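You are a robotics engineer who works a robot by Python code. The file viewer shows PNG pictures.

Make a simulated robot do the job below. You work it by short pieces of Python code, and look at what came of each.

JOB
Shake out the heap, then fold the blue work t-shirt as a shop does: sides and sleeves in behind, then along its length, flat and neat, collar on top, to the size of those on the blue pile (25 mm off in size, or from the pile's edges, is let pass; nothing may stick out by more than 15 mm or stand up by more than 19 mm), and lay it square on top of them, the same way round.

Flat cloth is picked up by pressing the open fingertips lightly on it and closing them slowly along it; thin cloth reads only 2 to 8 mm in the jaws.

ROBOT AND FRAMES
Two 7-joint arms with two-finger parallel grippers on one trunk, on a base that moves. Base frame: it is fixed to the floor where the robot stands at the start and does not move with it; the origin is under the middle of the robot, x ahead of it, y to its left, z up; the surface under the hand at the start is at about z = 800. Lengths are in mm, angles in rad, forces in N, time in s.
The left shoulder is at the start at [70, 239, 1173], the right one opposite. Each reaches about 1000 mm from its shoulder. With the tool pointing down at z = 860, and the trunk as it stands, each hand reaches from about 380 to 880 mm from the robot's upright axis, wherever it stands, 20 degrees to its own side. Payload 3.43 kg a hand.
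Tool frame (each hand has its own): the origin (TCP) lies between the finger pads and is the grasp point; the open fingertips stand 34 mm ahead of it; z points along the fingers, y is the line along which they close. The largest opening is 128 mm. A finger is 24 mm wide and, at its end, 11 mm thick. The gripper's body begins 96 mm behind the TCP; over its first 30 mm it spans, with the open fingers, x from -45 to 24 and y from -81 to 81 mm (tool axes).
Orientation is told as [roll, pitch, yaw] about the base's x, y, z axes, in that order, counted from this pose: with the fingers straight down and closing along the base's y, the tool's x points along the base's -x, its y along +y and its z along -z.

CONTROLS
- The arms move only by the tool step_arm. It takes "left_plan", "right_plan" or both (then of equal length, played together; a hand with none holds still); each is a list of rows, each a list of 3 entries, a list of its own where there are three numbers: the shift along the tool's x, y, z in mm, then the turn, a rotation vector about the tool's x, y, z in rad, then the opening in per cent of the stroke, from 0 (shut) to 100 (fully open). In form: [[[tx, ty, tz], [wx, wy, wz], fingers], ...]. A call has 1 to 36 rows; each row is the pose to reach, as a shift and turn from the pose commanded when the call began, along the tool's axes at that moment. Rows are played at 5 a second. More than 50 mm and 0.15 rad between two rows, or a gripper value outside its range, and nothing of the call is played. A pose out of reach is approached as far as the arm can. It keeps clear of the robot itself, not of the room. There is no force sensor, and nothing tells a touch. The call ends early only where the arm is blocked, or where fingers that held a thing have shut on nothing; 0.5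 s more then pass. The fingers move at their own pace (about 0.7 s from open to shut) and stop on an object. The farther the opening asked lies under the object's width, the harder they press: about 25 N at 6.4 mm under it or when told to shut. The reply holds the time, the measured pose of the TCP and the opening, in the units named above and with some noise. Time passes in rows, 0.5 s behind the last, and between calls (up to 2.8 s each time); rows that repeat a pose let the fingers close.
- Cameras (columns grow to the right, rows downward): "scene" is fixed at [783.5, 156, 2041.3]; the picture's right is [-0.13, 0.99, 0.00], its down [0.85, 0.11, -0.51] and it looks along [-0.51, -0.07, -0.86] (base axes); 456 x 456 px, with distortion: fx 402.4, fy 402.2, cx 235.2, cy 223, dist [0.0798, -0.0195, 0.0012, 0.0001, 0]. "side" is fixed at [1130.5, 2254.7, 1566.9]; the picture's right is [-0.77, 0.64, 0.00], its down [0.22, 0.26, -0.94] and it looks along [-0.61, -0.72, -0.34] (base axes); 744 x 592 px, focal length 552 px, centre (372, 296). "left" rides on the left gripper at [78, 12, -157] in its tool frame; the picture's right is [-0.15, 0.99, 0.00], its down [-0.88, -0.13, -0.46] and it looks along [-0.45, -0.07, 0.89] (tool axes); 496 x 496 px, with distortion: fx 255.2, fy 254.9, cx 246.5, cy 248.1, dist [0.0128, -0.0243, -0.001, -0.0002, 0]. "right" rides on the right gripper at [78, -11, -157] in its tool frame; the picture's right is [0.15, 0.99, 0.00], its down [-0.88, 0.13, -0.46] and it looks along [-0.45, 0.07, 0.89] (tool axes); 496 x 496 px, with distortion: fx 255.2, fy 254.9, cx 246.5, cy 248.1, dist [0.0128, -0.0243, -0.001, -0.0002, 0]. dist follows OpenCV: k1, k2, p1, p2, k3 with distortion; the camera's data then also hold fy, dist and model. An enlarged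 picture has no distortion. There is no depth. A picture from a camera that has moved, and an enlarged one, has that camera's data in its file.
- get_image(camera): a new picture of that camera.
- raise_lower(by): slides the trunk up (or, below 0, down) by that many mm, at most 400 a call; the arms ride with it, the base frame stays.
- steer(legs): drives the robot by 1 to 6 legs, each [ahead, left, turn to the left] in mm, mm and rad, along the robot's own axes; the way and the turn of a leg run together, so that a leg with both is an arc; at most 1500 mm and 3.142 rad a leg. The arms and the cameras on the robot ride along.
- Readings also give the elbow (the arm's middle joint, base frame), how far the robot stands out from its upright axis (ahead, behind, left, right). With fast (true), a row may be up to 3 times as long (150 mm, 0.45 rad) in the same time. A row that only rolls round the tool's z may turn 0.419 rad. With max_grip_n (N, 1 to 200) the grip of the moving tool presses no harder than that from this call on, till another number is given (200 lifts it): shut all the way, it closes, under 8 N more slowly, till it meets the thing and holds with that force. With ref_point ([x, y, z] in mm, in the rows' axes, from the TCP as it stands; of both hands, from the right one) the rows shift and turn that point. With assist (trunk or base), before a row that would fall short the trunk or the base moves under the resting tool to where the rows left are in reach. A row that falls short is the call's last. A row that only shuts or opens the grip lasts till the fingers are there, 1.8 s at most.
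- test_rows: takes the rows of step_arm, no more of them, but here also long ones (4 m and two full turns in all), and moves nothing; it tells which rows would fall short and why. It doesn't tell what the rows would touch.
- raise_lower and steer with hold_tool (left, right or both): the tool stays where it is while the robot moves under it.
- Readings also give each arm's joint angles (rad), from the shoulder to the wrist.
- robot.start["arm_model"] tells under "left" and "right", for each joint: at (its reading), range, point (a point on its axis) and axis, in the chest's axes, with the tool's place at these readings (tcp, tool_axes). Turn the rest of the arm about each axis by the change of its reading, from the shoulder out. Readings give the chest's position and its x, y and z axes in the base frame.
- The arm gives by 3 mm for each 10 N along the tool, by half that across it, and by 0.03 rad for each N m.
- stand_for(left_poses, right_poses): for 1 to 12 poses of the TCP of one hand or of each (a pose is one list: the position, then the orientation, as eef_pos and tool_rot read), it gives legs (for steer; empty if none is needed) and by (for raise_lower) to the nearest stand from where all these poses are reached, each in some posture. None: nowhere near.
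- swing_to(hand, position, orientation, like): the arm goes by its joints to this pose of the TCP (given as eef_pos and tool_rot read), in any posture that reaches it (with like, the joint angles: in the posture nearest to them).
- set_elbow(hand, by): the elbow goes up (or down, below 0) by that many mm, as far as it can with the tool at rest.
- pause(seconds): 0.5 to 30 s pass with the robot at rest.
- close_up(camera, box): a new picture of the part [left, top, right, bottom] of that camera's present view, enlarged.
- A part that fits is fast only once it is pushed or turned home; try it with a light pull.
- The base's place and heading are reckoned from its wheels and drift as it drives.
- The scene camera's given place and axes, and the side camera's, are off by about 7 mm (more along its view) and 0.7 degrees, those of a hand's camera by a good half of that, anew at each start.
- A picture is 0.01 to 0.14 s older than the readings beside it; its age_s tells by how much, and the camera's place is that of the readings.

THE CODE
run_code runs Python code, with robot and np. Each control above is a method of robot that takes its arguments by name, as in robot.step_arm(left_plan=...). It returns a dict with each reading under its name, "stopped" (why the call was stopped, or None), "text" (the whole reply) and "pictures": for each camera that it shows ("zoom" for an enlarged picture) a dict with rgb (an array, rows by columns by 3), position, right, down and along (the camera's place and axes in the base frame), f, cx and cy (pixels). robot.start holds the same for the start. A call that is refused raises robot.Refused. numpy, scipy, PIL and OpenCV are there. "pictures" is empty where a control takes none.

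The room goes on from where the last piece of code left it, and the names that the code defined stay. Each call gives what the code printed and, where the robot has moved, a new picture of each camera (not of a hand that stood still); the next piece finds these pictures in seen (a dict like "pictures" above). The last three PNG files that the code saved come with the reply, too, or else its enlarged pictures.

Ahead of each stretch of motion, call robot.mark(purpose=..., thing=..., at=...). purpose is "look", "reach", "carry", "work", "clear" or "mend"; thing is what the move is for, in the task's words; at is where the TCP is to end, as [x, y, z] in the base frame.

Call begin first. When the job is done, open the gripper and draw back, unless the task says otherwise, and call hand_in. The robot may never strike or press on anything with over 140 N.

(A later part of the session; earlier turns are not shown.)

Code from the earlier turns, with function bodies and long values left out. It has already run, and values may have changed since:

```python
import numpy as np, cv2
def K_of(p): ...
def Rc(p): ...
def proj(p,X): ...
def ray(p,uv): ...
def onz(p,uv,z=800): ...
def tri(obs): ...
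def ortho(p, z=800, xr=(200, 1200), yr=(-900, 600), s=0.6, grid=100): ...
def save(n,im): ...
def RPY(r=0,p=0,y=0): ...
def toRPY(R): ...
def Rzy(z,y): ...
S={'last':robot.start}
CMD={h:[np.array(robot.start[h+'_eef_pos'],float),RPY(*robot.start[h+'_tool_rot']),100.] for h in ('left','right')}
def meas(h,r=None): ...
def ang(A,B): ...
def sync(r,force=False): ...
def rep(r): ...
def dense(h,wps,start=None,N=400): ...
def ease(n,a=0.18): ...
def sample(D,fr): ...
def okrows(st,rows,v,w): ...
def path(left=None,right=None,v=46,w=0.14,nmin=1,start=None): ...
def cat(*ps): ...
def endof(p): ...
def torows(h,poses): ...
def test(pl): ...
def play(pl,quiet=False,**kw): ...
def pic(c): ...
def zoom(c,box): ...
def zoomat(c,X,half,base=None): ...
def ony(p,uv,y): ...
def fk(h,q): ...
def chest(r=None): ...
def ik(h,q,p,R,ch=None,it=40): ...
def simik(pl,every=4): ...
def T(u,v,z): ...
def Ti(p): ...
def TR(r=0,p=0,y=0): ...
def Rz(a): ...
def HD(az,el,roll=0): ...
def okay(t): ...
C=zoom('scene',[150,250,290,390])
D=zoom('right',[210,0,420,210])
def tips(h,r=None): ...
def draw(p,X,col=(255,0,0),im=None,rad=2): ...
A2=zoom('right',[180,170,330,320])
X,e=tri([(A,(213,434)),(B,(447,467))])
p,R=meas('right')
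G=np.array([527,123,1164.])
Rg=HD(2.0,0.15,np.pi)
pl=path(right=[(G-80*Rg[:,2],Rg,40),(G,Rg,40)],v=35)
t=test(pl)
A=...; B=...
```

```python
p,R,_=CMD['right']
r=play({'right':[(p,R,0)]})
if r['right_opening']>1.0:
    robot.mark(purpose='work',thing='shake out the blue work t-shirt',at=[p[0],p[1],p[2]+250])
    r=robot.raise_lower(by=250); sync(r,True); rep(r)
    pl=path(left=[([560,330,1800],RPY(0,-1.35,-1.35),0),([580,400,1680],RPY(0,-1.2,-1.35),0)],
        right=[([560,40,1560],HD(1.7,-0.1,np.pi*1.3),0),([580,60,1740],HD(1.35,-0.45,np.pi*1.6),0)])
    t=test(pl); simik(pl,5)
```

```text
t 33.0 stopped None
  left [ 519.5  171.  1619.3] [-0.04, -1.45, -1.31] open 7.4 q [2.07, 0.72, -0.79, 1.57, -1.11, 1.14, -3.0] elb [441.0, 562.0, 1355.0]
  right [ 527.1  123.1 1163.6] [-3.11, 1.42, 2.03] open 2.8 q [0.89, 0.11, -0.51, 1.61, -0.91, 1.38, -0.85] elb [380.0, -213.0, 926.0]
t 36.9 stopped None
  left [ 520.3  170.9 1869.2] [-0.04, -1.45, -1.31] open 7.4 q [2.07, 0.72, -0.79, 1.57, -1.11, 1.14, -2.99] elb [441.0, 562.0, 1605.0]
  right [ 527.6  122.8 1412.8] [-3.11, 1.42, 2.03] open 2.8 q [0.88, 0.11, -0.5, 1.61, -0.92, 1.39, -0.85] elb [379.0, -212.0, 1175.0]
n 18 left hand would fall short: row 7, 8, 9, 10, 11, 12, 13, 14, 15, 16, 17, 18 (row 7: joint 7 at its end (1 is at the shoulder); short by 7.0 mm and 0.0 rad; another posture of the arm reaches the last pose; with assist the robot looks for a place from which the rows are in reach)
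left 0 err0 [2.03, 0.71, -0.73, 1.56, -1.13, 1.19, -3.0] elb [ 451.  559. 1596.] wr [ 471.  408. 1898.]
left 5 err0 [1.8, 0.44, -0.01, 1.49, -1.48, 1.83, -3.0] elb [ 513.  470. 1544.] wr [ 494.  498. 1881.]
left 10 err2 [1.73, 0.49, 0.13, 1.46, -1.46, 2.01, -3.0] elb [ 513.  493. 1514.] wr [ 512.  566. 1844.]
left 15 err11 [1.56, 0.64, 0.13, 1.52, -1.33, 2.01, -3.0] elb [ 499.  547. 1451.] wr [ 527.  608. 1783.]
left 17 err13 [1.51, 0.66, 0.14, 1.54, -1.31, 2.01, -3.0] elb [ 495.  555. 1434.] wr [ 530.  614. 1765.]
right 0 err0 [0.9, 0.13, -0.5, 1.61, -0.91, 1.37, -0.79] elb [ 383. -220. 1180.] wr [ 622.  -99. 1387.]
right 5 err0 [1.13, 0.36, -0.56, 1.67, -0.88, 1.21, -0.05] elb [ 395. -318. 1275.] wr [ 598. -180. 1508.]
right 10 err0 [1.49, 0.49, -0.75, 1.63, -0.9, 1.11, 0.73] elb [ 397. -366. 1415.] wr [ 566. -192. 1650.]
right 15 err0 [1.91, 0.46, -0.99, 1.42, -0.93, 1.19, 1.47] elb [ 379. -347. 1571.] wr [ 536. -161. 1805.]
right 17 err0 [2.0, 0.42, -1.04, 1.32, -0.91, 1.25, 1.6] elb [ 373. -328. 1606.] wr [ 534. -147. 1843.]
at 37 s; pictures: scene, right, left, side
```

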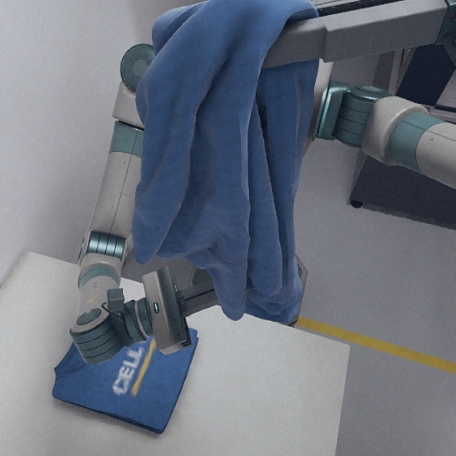

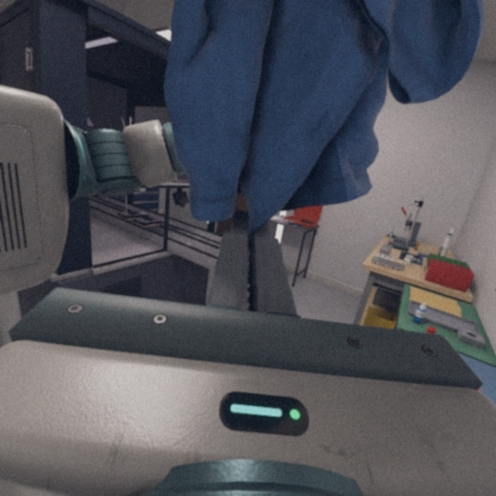

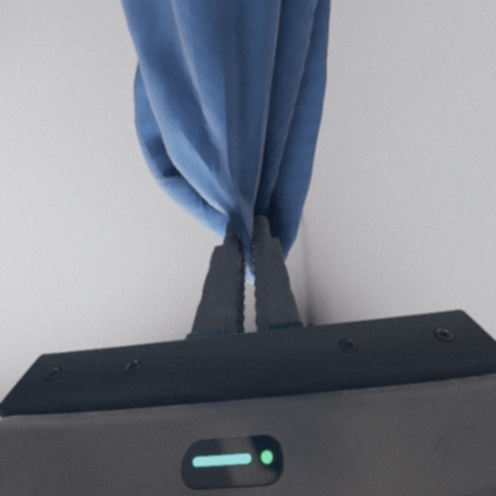

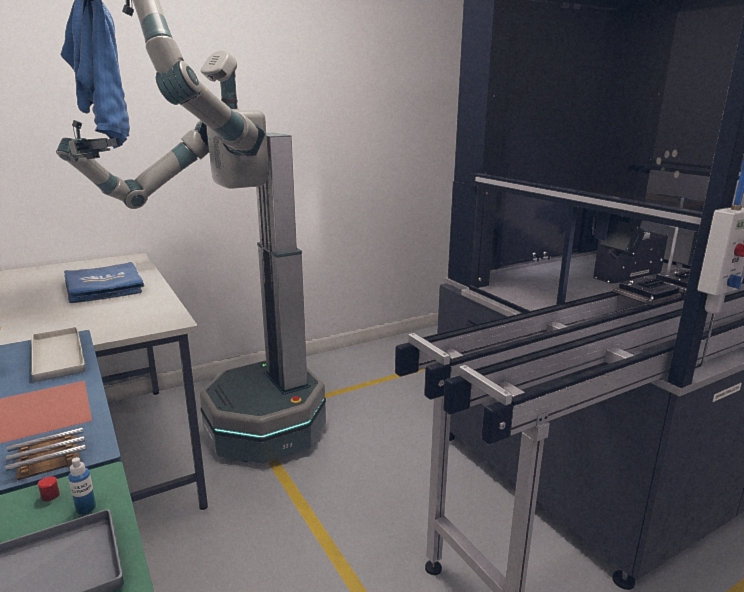

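```python
p1=path(left=[([540,300,1740],HD(-1.15,-0.3,-0.5),0),([570,320,1500],HD(-1.1,-0.6,-1.4),0)],
        right=[([560,60,1540],HD(1.7,-0.1,np.pi*1.3),0),([590,110,1720],HD(1.35,-0.45,np.pi*1.6),0)])
e=endof(p1)
p1b={'left':[(e['left'][0],e['left'][1],50)],'right':[e['right']]}
p2=path(left=[([545,440,1490],HD(-1.15,-0.5,-2.1),60),([560,470,1380],HD(-1.4,-0.1,-np.pi),50)],start=endof(p1b))
pl=cat(p1,p1b,p2)
t=test(pl); simik(pl,6)
print(max(np.linalg.norm(a[0]-b[0]) for a,b in zip(p1['left'],p1['right'])),min(np.linalg.norm(a[0]-b[0]) for a,b in zip(p1['left'],p1['right'])))
if okay(t):
    robot.mark(purpose='work',thing='shake out the blue work t-shirt',at=[590,110,1720])
    r=play(cat(p1,p1b))
    robot.mark(purpose='reach',thing='other hem corner of the blue work t-shirt',at=[560,470,1380])
    r=play(p2)
```

```text
n 33 every row is in reach
left 0 err0 [2.07, 0.76, -0.83, 1.59, -1.08, 1.13, -2.98] elb [ 436.  578. 1600.] wr [ 467.  410. 1892.]
left 6 err0 [2.11, 1.13, -1.07, 1.8, -0.97, 1.15, -2.61] elb [ 349.  690. 1545.] wr [ 448.  506. 1811.]
left 12 err0 [2.03, 1.28, -1.23, 2.01, -1.04, 1.1, -2.12] elb [ 313.  723. 1500.] wr [ 460.  502. 1710.]
left 18 err0 [1.94, 1.34, -1.35, 2.1, -1.1, 1.05, -1.82] elb [ 302.  733. 1476.] wr [ 482.  494. 1633.]
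left 24 err0 [1.9, 1.61, -1.37, 1.97, -0.78, 1.13, -1.56] elb [ 201.  769. 1434.] wr [ 464.  635. 1599.]
left 30 err0 [1.71, 1.66, -1.62, 1.82, -0.24, 1.1, -1.54] elb [ 184.  772. 1420.] wr [ 512.  697. 1450.]
left 32 err0 [1.66, 1.64, -1.7, 1.79, -0.11, 1.09, -1.57] elb [ 190.  771. 1419.] wr [ 520.  701. 1404.]
right 0 err0 [0.9, 0.12, -0.5, 1.61, -0.91, 1.37, -0.79] elb [ 382. -219. 1179.] wr [ 622.  -98. 1385.]
right 6 err0 [1.17, 0.37, -0.61, 1.69, -0.9, 1.17, 0.09] elb [ 399. -324. 1291.] wr [ 593. -170. 1520.]
right 12 err0 [1.62, 0.47, -0.87, 1.62, -0.98, 1.04, 1.07] elb [ 401. -358. 1463.] wr [ 555. -156. 1686.]
right 18 err0 [1.98, 0.35, -1.06, 1.34, -0.97, 1.17, 1.63] elb [ 390. -302. 1601.] wr [ 544.  -97. 1823.]
right 24 err0 [1.98, 0.35, -1.06, 1.34, -0.97, 1.17, 1.63] elb [ 390. -302. 1601.] wr [ 544.  -97. 1823.]
right 30 err0 [1.98, 0.35, -1.06, 1.34, -0.97, 1.17, 1.63] elb [ 390. -302. 1601.] wr [ 544.  -97. 1823.]
right 32 err0 [1.98, 0.35, -1.06, 1.34, -0.97, 1.17, 1.63] elb [ 390. -302. 1601.] wr [ 544.  -97. 1823.]
447.220824842319 246.8829935496318
t 43.4 stopped None
  left [ 571.1  319.7 1500.9] [-0.97, -0.14, 0.37] open 64.5 q [1.74, 1.32, -1.1, 2.11, -1.14, 1.11, -1.78] elb [310.0, 729.0, 1461.0]
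  right [ 588.1  109.6 1721.2] [-1.11, -0.28, 2.78] open 2.8 q [1.98, 0.36, -1.06, 1.37, -0.96, 1.15, 1.64] elb [385.0, -308.0, 1603.0]
t 47.7 stopped None
  left [ 562.   469.1 1380.9] [-0.02, 1.48, 1.72] open 63.5 q [1.35, 1.65, -1.41, 1.79, -0.07, 1.09, -1.6] elb [188.0, 770.0, 1429.0]
  right [ 588.1  109.5 1721.2] [-1.11, -0.28, 2.78] open 2.8 q [1.98, 0.36, -1.06, 1.36, -0.96, 1.16, 1.64] elb [385.0, -308.0, 1603.0]
at 48 s; pictures: scene, right, left, side
```

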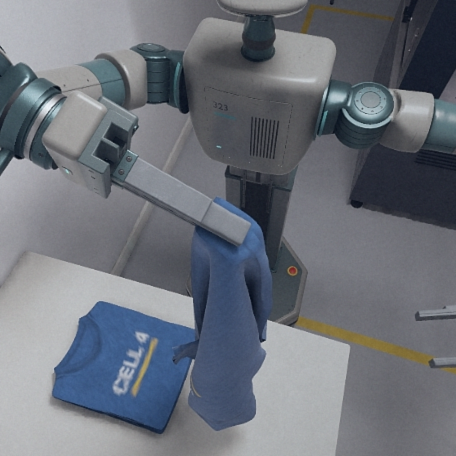

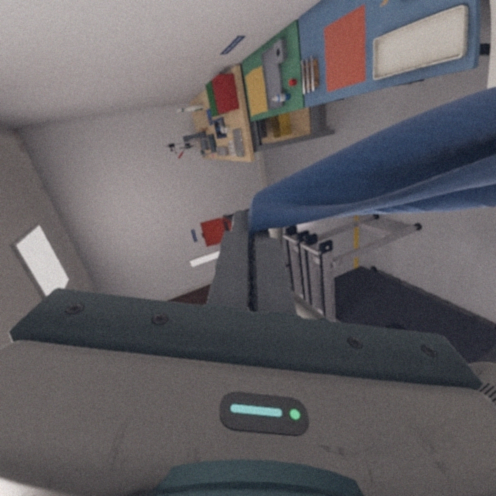

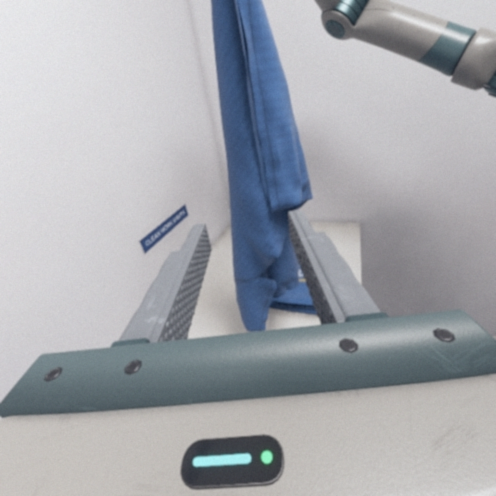

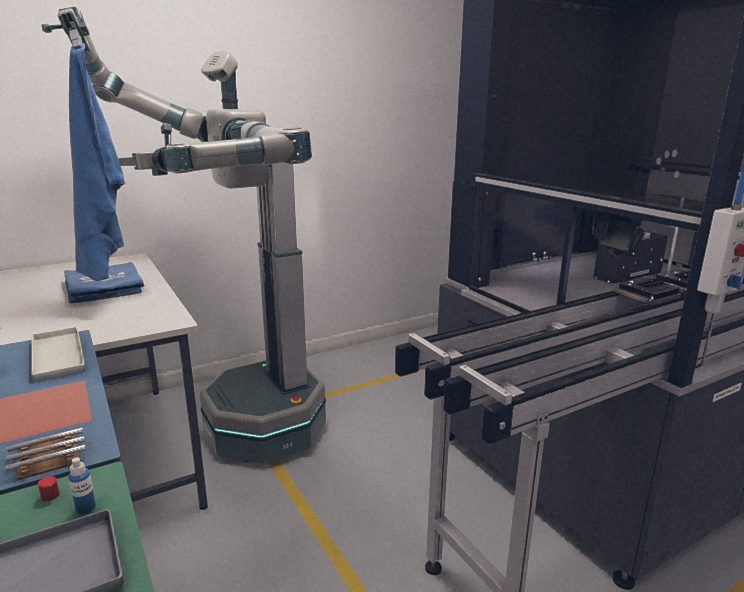

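```python
A=zoom('left',[220,110,340,230]); A2=zoom('left',[160,0,400,240]); A3=zoom('left',[200,210,330,340]); B=zoom('side',[30,120,190,247]); B2=zoom('side',[0,20,340,290]); C=zoom('scene',[150,270,320,440])
save('a.png',np.hstack([A['rgb'],A2['rgb'],A3['rgb']])); save('b.png',np.hstack([B['rgb'],B2['rgb']])); save('c.png',C['rgb'])
```

```text
at 51 s; pictures: a.png, b.png, c.png
```

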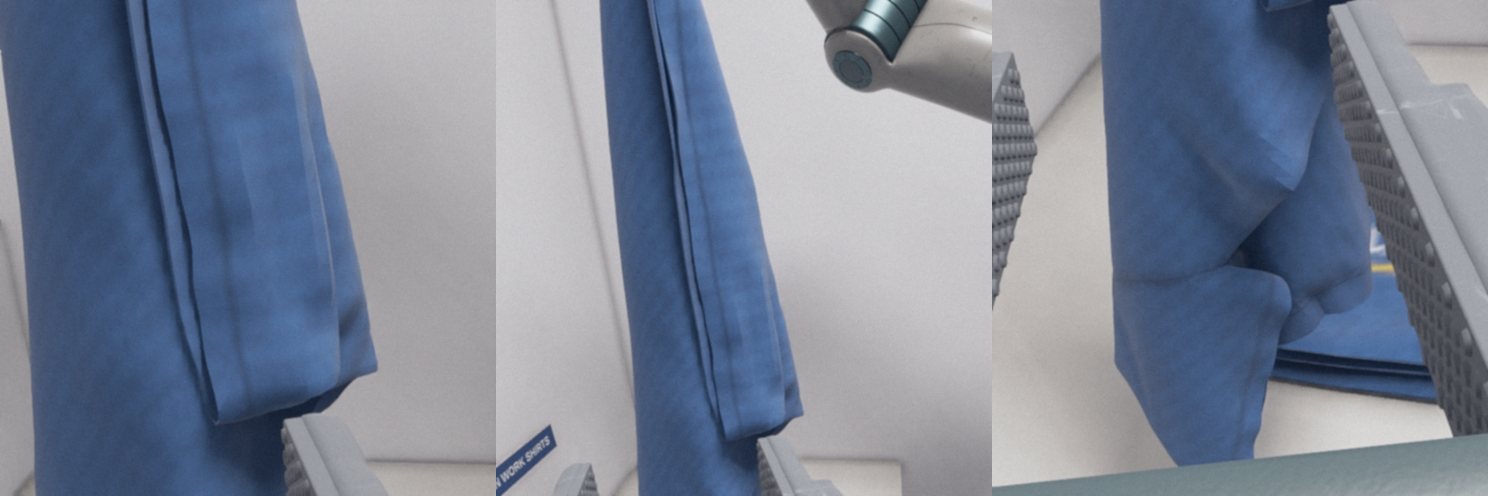

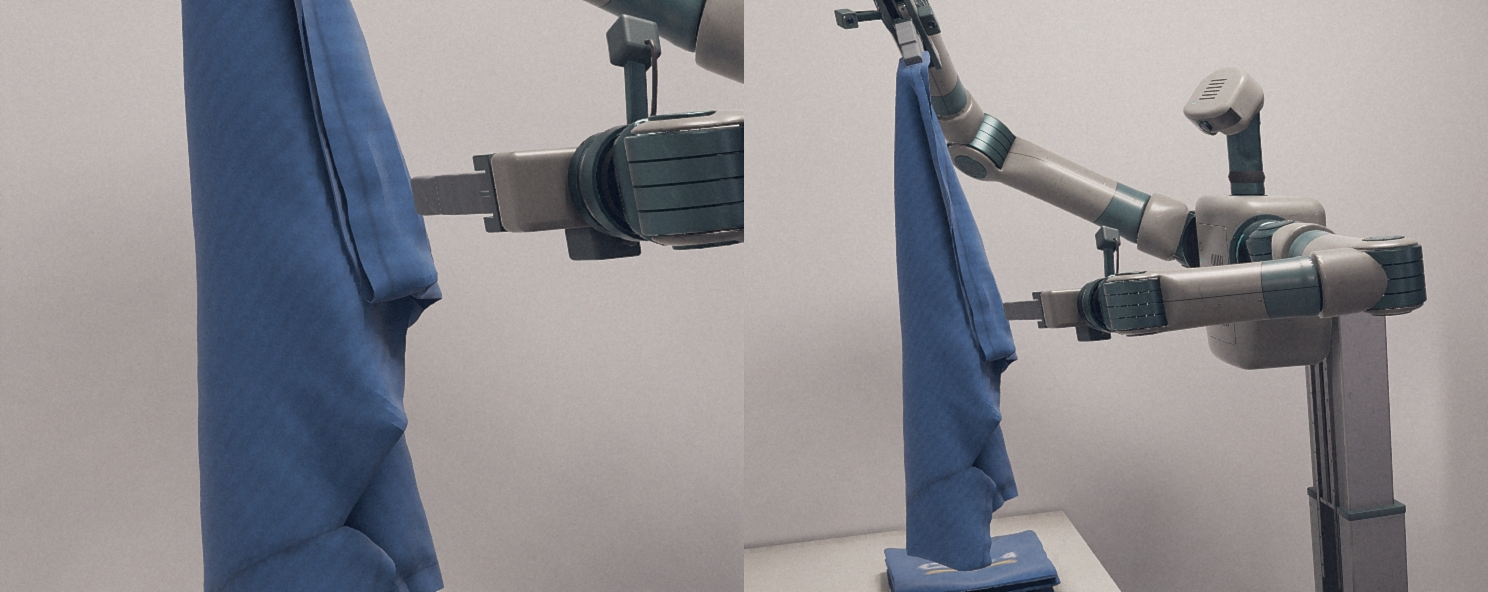

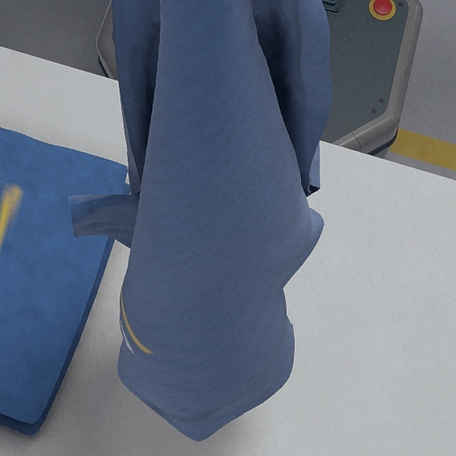

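```python
print('corner',tri([(A,(218,422)),(B,(370,302)),(C,(312,192))]))
print('corner2',tri([(A,(218,422)),(B,(370,302))]))
print('fold',tri([(A,(338,380)),(B,(436,280))]))
print('fold2',tri([(A,(377,371)),(B,(441,298))]))
print('bump',tri([(A3,(302,188)),(B,(406,428)),(C,(323,222))]))
print('sleeve tip',tri([(A3,(122,360)),(B2,(163,555)),(C,(198,440))]))
print(ony(B2,[(235,568),(163,555)],140))
D=zoom('scene',[235,305,311,381]); E=zoom('left',[250,150,333,233]); save('a.png',np.hstack([cv2.resize(D['rgb'],(496,496)),E['rgb']]))
```

```text
corner (array([ 577.2,  187.7, 1274.2]), [array([-8. , -6.6]), array([7.1, 3.1]), array([-0.9,  1.4])])
corner2 (array([ 577.4,  183.5, 1272.9]), [array([-7.4, -7.9]), array([5.4, 4.3])])
fold (array([ 524.8,  173.1, 1283.7]), [array([-8. , -7.1]), array([5.5, 3.7])])
fold2 (array([ 505.9,  115.3, 1261.7]), [array([-8.1, -6.6]), array([6. , 3.6])])
bump (array([ 572. ,  203.4, 1180.1]), [array([-6.5, -7.2]), array([4.6, 4.2]), array([ 1. , -0.8])])
sleeve tip (array([724.5, 120.4, 966.4]), [array([-3.8, -2.6]), array([3.5, 0.6]), array([-1. ,  2.4])])
[[629.2 140.  929.9]
 [733.2 140.  974.1]]
at 54 s; pictures: a.png
```

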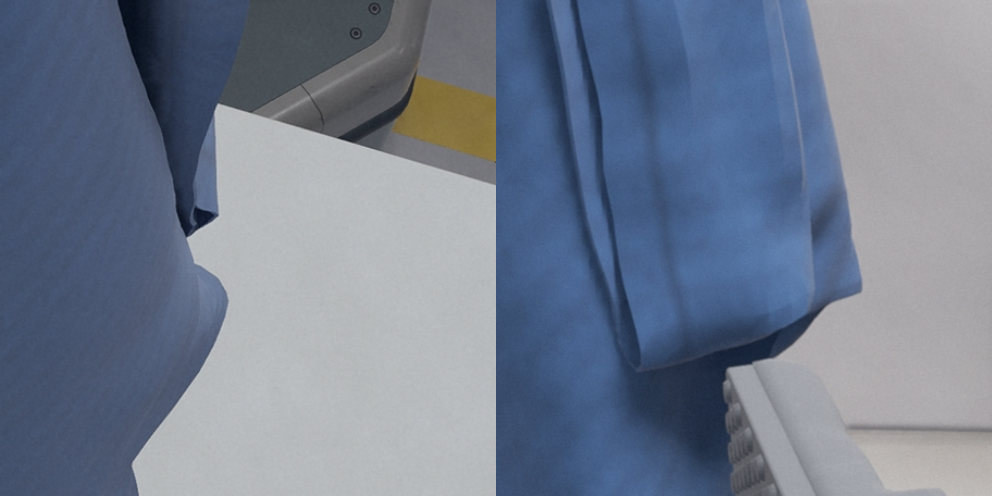

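```python
pl=path(left=[([520,275,1295],HD(-2.05,-0.05,-np.pi),35)],
        right=[([510,90,1710],HD(2.2,-0.45,np.pi*1.6),0)],nmin=10)
t=test(pl); simik(pl,6)
if okay(t):
    robot.mark(purpose='reach',thing='other hem corner of the blue work t-shirt',at=[520,275,1295])
    r=play(pl)
```

```text
n 10 every row is in reach
left 0 err0 [1.34, 1.62, -1.42, 1.79, -0.08, 1.1, -1.61] elb [ 199.  771. 1425.] wr [ 527.  691. 1398.]
left 6 err0 [1.29, 1.32, -1.47, 1.8, -0.12, 1.22, -1.7] elb [ 316.  729. 1387.] wr [ 600.  554. 1334.]
left 9 err0 [1.27, 1.16, -1.49, 1.76, -0.16, 1.27, -1.73] elb [ 369.  693. 1367.] wr [ 629.  484. 1307.]
right 0 err0 [1.97, 0.34, -1.05, 1.32, -0.93, 1.2, 1.58] elb [ 391. -300. 1599.] wr [ 549. -101. 1822.]
right 6 err0 [1.89, 0.2, -0.9, 1.06, -0.65, 1.64, 1.18] elb [ 422. -247. 1578.] wr [ 614. -101. 1815.]
right 9 err0 [1.89, 0.12, -0.86, 0.95, -0.56, 1.83, 1.07] elb [ 431. -215. 1579.] wr [ 635.  -82. 1813.]
t 57.4 stopped None
  left [ 522.4  274.7 1296.2] [-0.04, 1.52, 1.04] open 44.6 q [1.34, 1.17, -1.56, 1.78, -0.13, 1.27, -1.75] elb [369.0, 692.0, 1377.0]
  right [ 508.9   89.2 1711.3] [-1.1, -0.28, -2.65] open 2.8 q [1.89, 0.13, -0.85, 0.97, -0.56, 1.82, 1.09] elb [429.0, -220.0, 1578.0]
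at 57 s; pictures: scene, right, left, side
```

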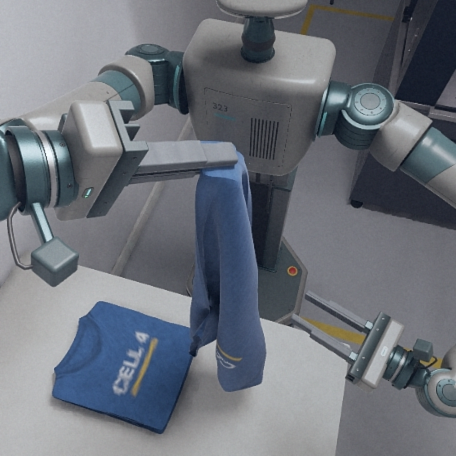

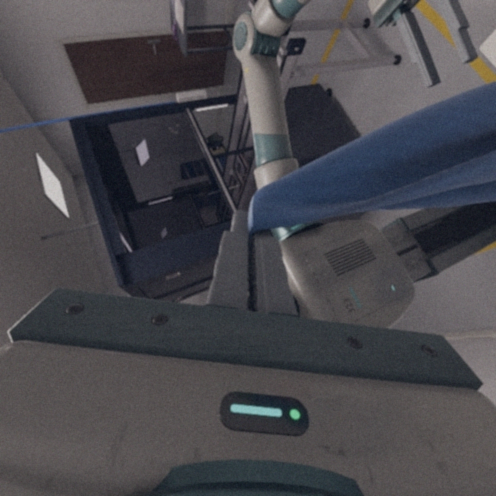

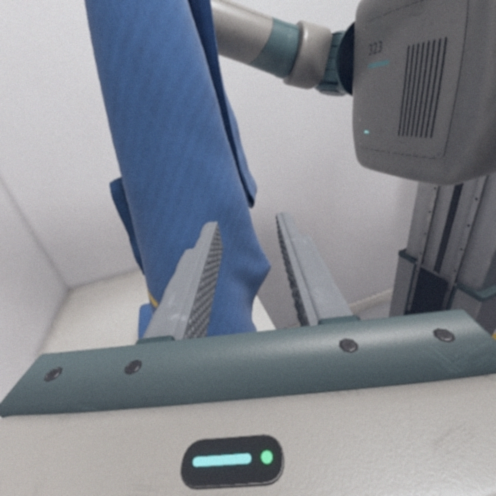

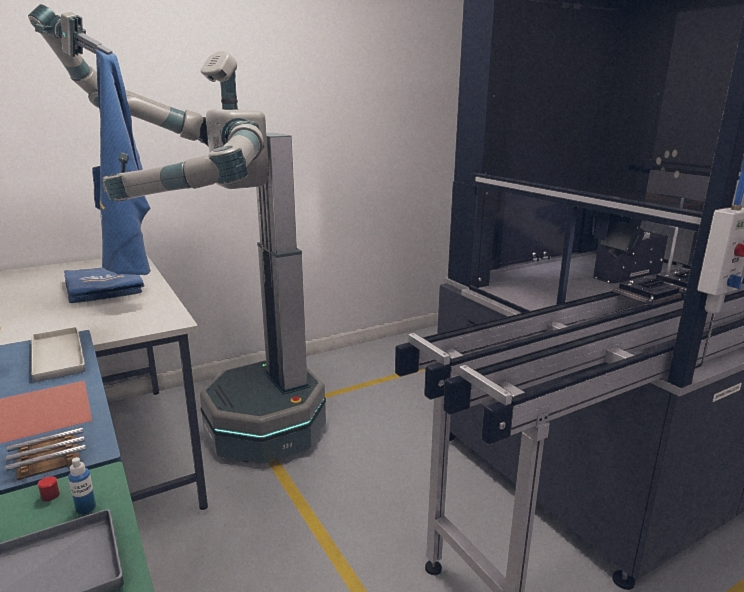

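```python
A0=pic('left'); A=zoom('left',[180,110,320,250]); B=zoom('side',[70,130,200,233]); C=zoom('scene',[180,250,320,390])
save('a.png',np.hstack([A0['rgb'],A['rgb']])); save('b.png',B['rgb']); save('c.png',C['rgb'])
```

```text
at 61 s; pictures: a.png, b.png, c.png
```

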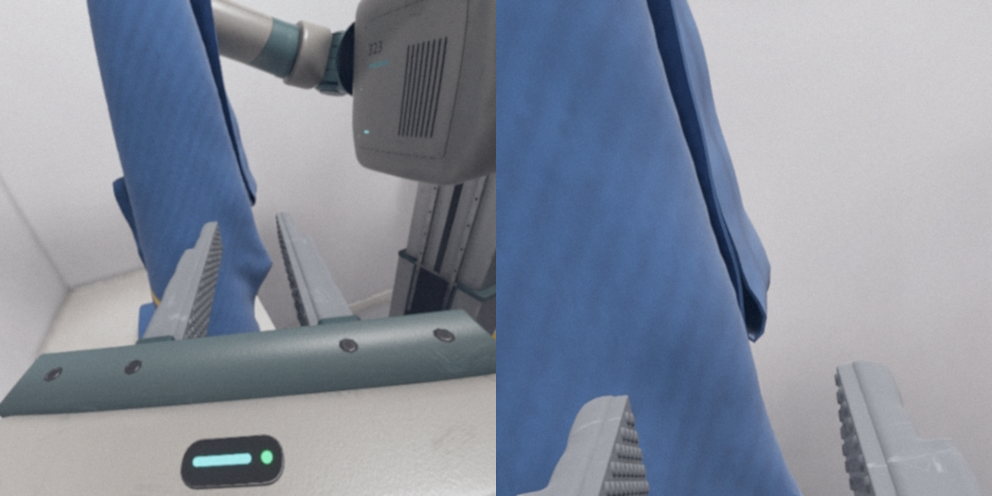

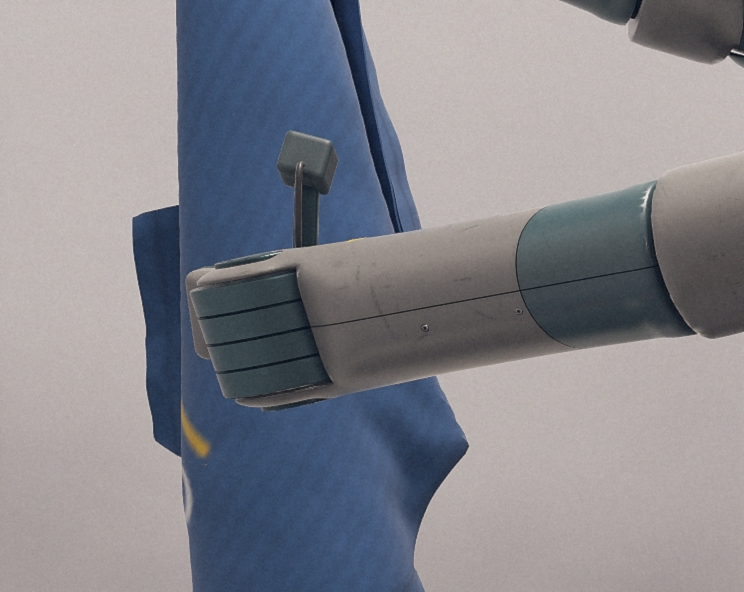

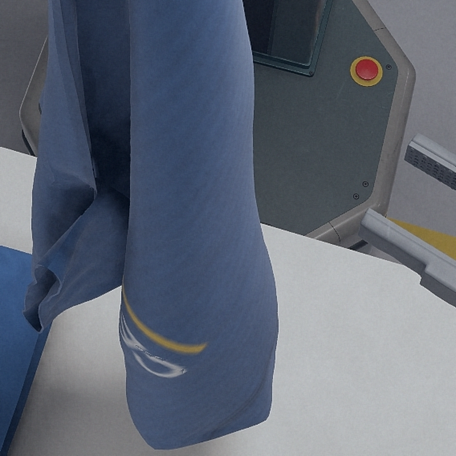

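```python
pred=np.array([444.5,131,1264]); print('pred px',proj(A,pred), 'ray at z', onz(A,[(258,340)],1264), onz(A,[(258,340)],1258))
print('bump',tri([(A0,(271,267)),(B,(468,446))]), 'pred', np.array([509,89,0])+Rz(0.85)@np.array([-16,93,1170]))
A2=zoom('left',[180,170,330,320]); save('a.png',draw(A2,tips('left')))
```

```text
pred px [[251.2 332.7]] ray at z [[ 446.4  139.5 1264. ]] [[ 439.4  125.4 1258. ]]
bump (array([ 439.2,  155.2, 1174.6]), [array([ 0.3, -0.2]), array([-1. ,  0.1])]) pred [ 428.6  138.4 1170. ]
at 62 s; pictures: a.png
```

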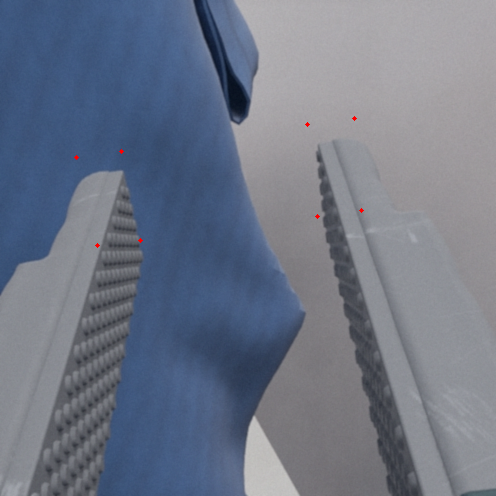

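```python
Rg=HD(-1.9,0.0,-np.pi); Cn=np.array([447,140,1267.]); out=np.array([-0.946,0.323,0])
G=Cn+[0,0,20]+7*out-2*Rg[:,2]
pl=path(left=[(G-52*Rg[:,2],Rg,30)],v=35)
t=test(pl)
if okay(t):
    robot.mark(purpose='reach',thing='other hem corner of the blue work t-shirt',at=G.tolist())
    r=play(pl)
    A=zoom('left',[180,150,320,290]); B=zoom('side',[70,130,200,233]); save('a.png',A['rgb']); save('b.png',B['rgb'])
```

```text
n 4 every row is in reach
t 63.2 stopped None
  left [ 460.2  193.5 1287.2] [-0.74, 1.56, 0.5] open 38.4 q [1.24, 1.18, -1.56, 2.11, -0.09, 0.81, -1.83] elb [358.0, 697.0, 1361.0]
  right [ 508.9   89.  1711.2] [-1.1, -0.28, -2.65] open 2.8 q [1.89, 0.13, -0.85, 0.97, -0.56, 1.82, 1.08] elb [429.0, -220.0, 1578.0]
at 63 s; pictures: scene, left, side, a.png, b.png
```

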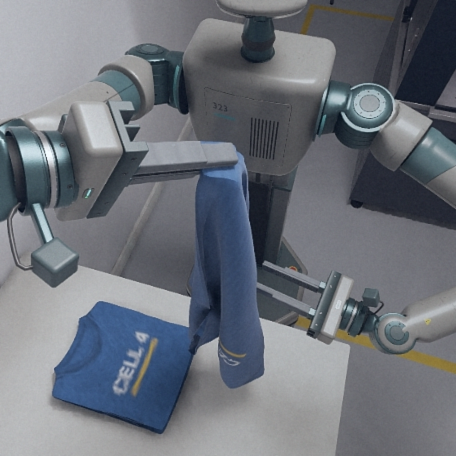

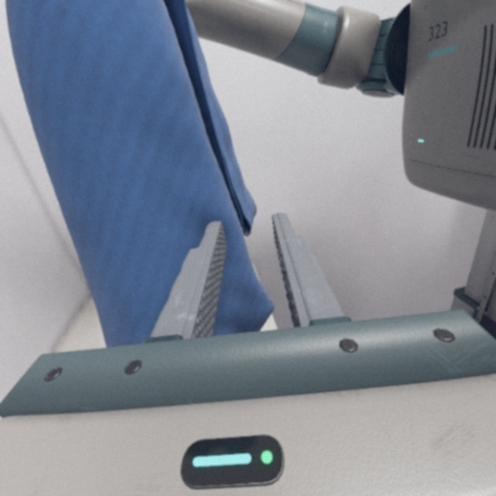

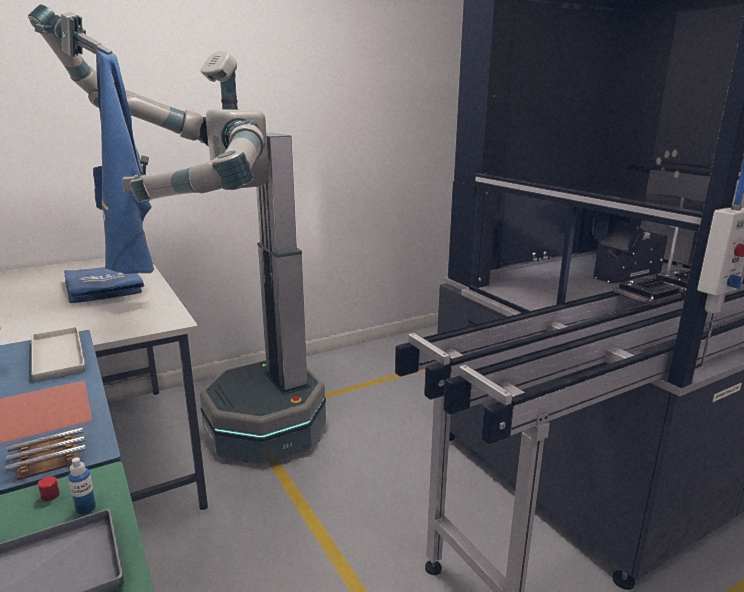

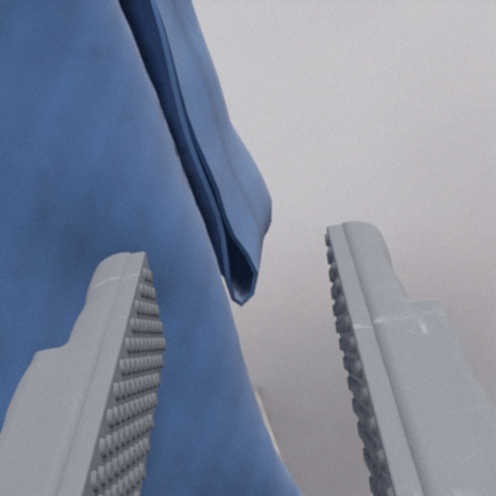

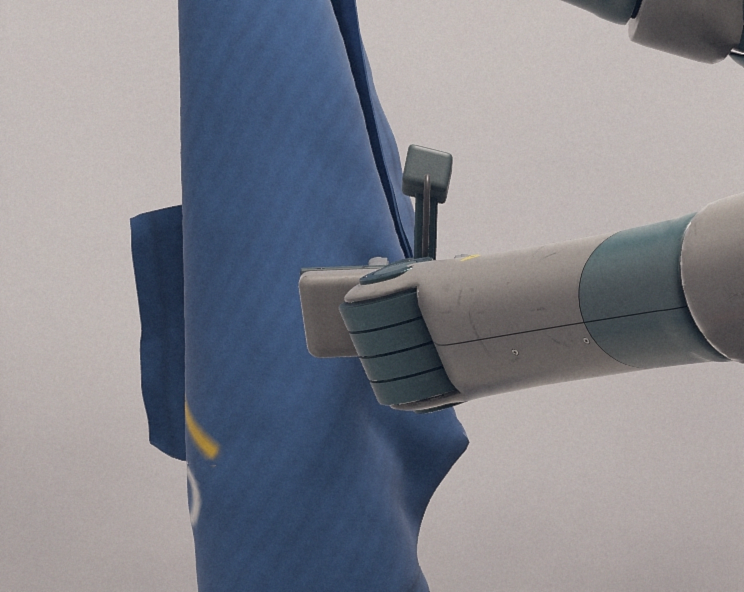

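```python
p,R,_=CMD['left']
Rg=HD(-1.85,0.0,-np.pi)
G=np.array(p)+10*out+50*R[:,2]+[0,0,-2]
pl=path(left=[(p+11*out+6*R[:,2],Rg,30),(G,Rg,30)],v=14)
robot.mark(purpose='reach',thing='other hem corner of the blue work t-shirt',at=G.tolist())
r=play(pl)
A=zoom('left',[170,160,330,320]); B=zoom('side',[70,130,200,233]); save('a.png',A['rgb']); save('b.png',B['rgb'])
```

```text
t 65.4 stopped None
  left [ 434.5  149.4 1285.5] [-0.63, 1.57, 0.66] open 38.4 q [1.22, 1.14, -1.58, 2.24, -0.08, 0.58, -1.86] elb [372.0, 685.0, 1352.0]
  right [ 509.3   88.9 1711.2] [-1.1, -0.28, -2.65] open 2.8 q [1.89, 0.13, -0.85, 0.98, -0.56, 1.82, 1.08] elb [429.0, -220.0, 1578.0]
at 66 s; pictures: scene, left, side, a.png, b.png
```

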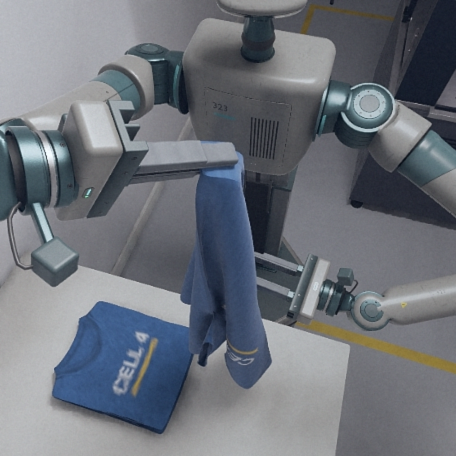

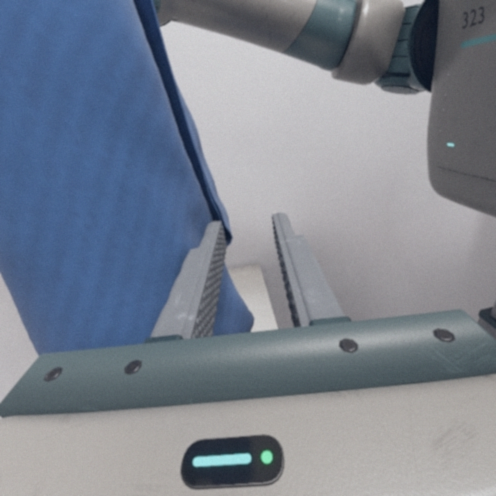

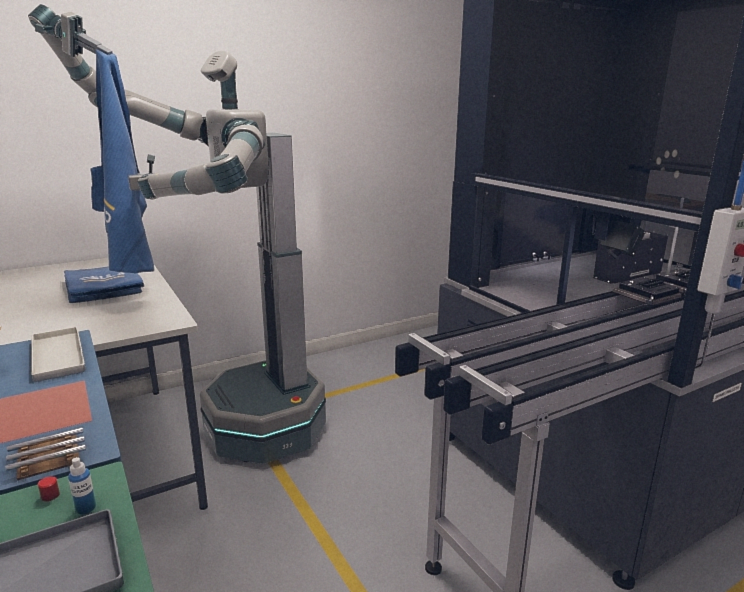

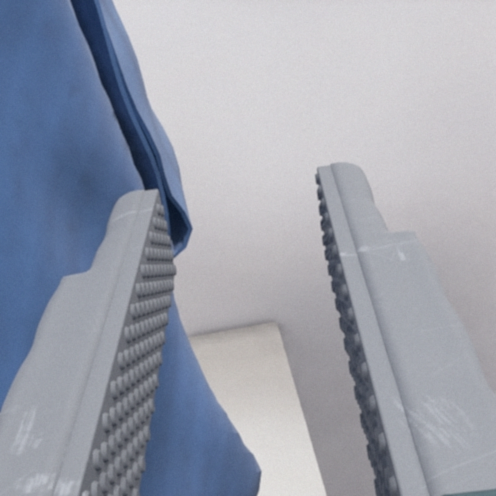

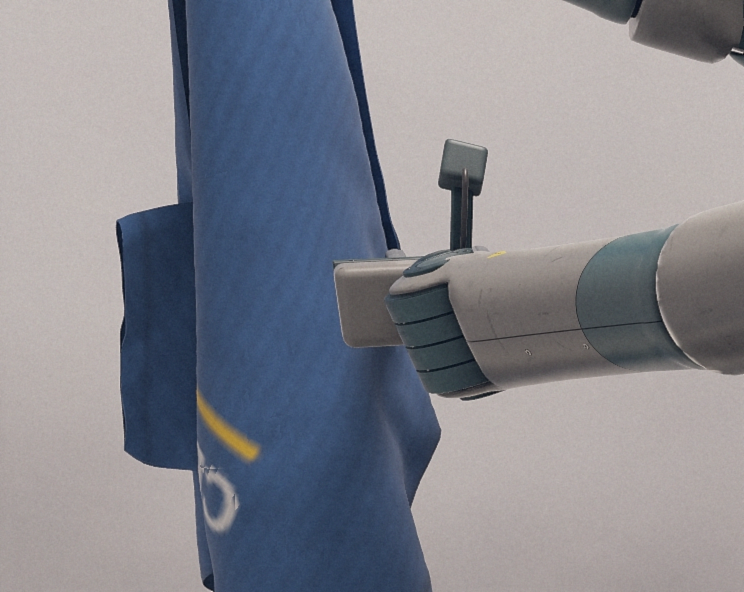

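```python
p,R,_=CMD['left']
G=p+47*R[:,2]-13*out
robot.mark(purpose='reach',thing='other hem corner of the blue work t-shirt',at=G.tolist())
r=play({'left':[(G,HD(-1.78,0,-np.pi),30)]})
A=zoom('left',[170,160,330,320]); save('a.png',A['rgb'])
```

```text
t 66.7 stopped None
  left [ 433.2   99.  1285.7] [-0.5, 1.57, 0.86] open 38.4 q [1.19, 1.03, -1.55, 2.29, -0.08, 0.36, -1.86] elb [400.0, 657.0, 1333.0]
  right [ 509.4   88.1 1711. ] [-1.1, -0.28, -2.65] open 2.8 q [1.89, 0.13, -0.85, 0.98, -0.56, 1.82, 1.09] elb [429.0, -220.0, 1578.0]
at 67 s; pictures: scene, left, side, a.png
```

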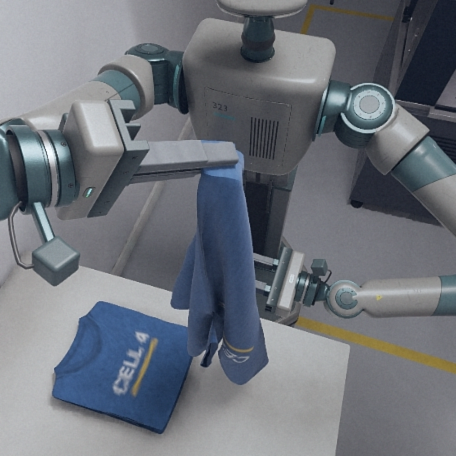

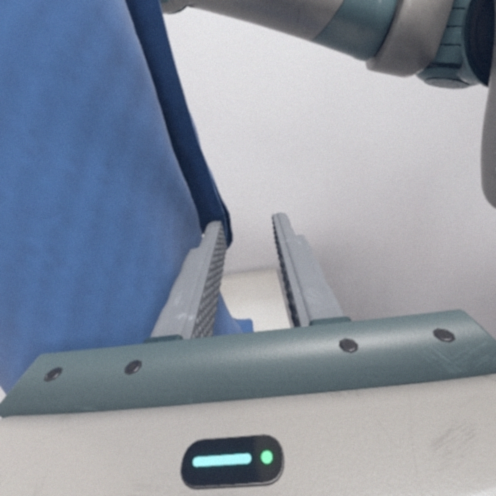

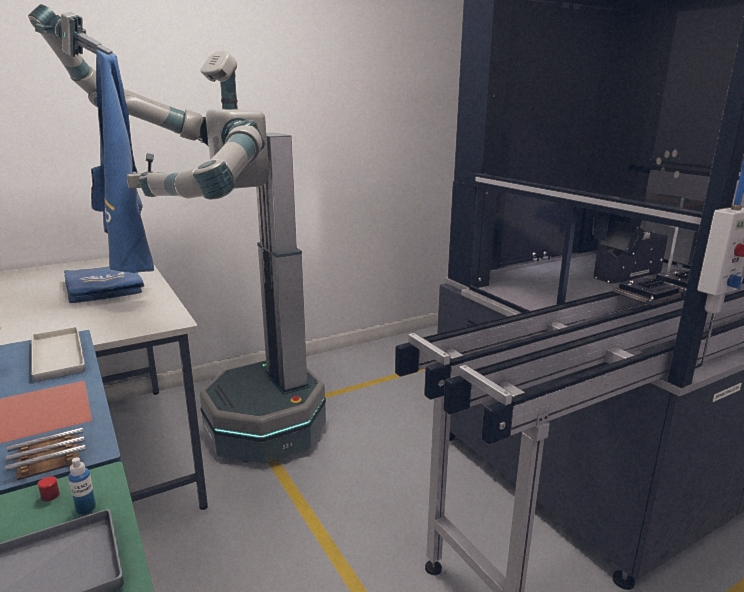

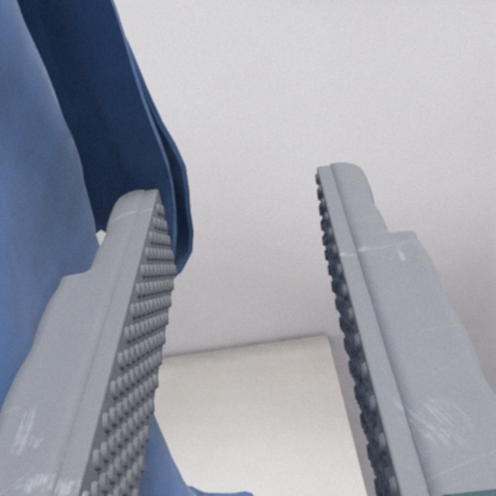

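```python
A=zoom('left',[170,160,330,320]); B=zoom('side',[90,130,200,217]); C=zoom('scene',[160,230,320,390]); save('a.png',A['rgb']); save('b.png',B['rgb']); save('c.png',C['rgb'])
```

```text
at 70 s; pictures: a.png, b.png, c.png
```

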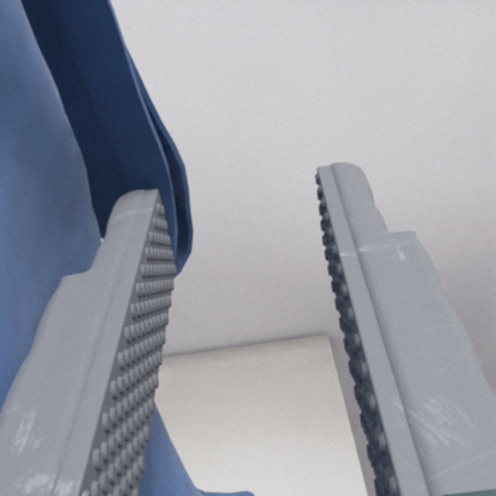

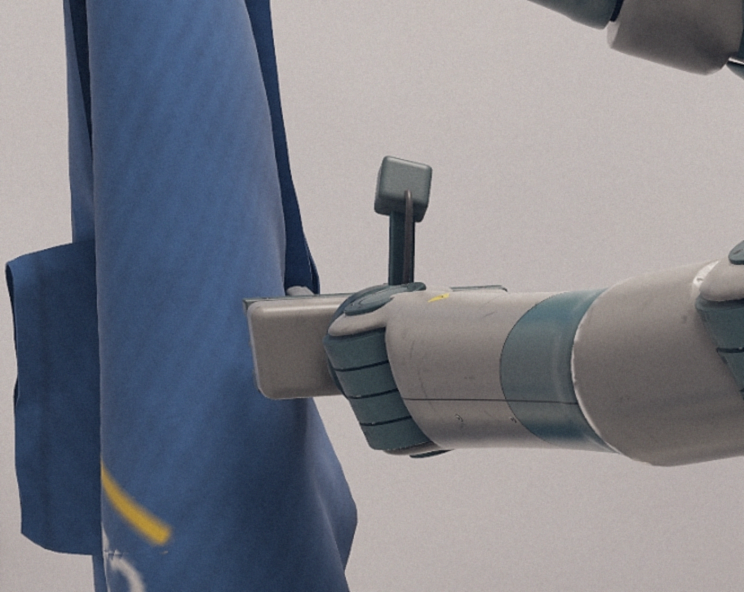

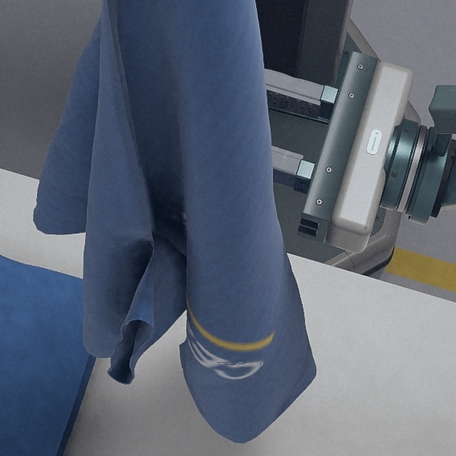

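```python
p,R,_=CMD['left']
tip=p+R@np.array([0,-19,34]); print(tip)
Rg=HD(-1.42,0,-np.pi); tip2=tip+36*np.array([np.cos(-1.15),np.sin(-1.15),0])+[0,0,4]
G=tip2-Rg@np.array([0,-19,34]); print(G)
pl=path(left=[(G,Rg,30)],w=0.145); t=test(pl)
if okay(t):
    robot.mark(purpose='reach',thing='other hem corner of the blue work t-shirt',at=G.tolist())
    r=play(pl)
    A=zoom('left',[170,160,330,320]); save('a.png',A['rgb'])
```

```text
[ 443.1   62.7 1285. ]
[ 433.9   60.6 1289. ]
n 3 every row is in reach
t 71.9 stopped None
  left [ 435.8   60.5 1289.3] [-0.8, 1.57, 0.92] open 38.4 q [1.0, 0.94, -1.4, 2.51, -0.11, -0.27, -1.92] elb [403.0, 631.0, 1276.0]
  right [ 509.1   89.2 1711.1] [-1.1, -0.28, -2.65] open 2.8 q [1.89, 0.13, -0.85, 0.97, -0.56, 1.82, 1.08] elb [429.0, -220.0, 1578.0]
at 72 s; pictures: scene, left, side, a.png
```

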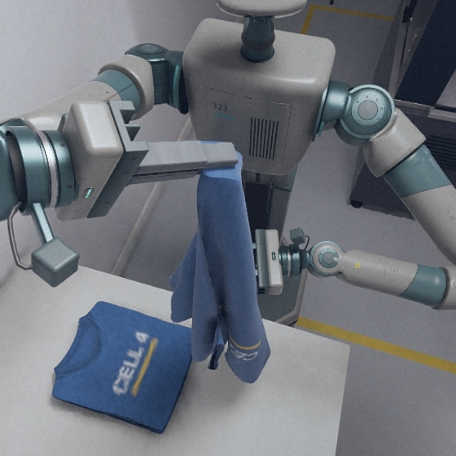

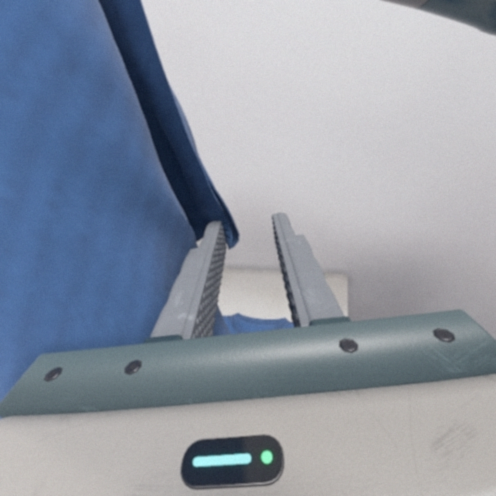

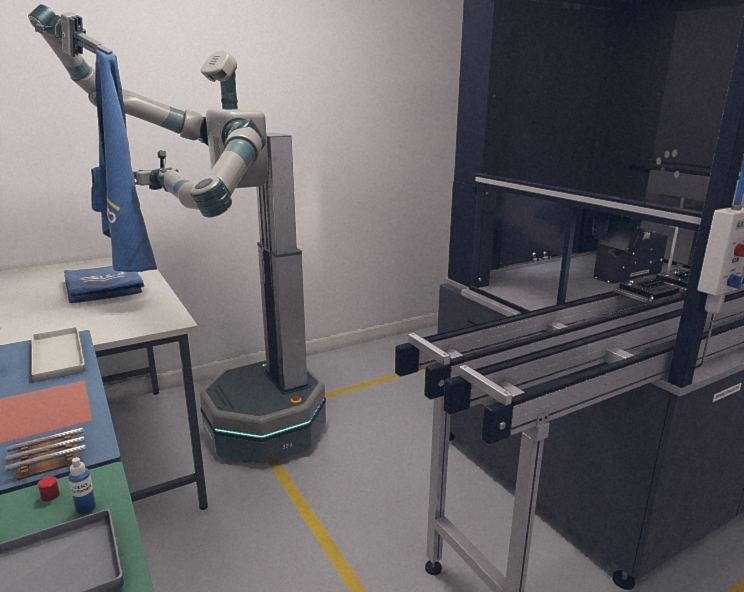

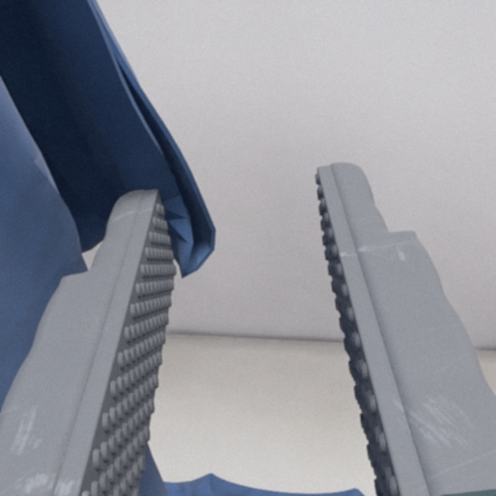

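```python
p,R,_=CMD['left']
Rg=HD(-1.5,0,-np.pi)
G=p+np.array([26,22,80.])
pl=path(left=[(G,Rg,30)],v=30); t=test(pl)
if okay(t):
    robot.mark(purpose='mend',thing='other hem corner of the blue work t-shirt',at=G.tolist())
    r=play(pl)
    A=zoom('left',[150,150,350,350]); save('a.png',A['rgb'])
```

```text
n 4 every row is in reach
t 74.6 stopped None
  left [ 461.    82.5 1369.7] [0.2, 1.57, 1.85] open 38.4 q [1.35, 1.03, -1.49, 2.47, 0.09, -0.09, -1.82] elb [412.0, 654.0, 1371.0]
  right [ 509.    89.  1711.1] [-1.1, -0.28, -2.65] open 2.8 q [1.89, 0.13, -0.85, 0.98, -0.56, 1.82, 1.08] elb [429.0, -220.0, 1578.0]
at 75 s; pictures: scene, left, side, a.png
```

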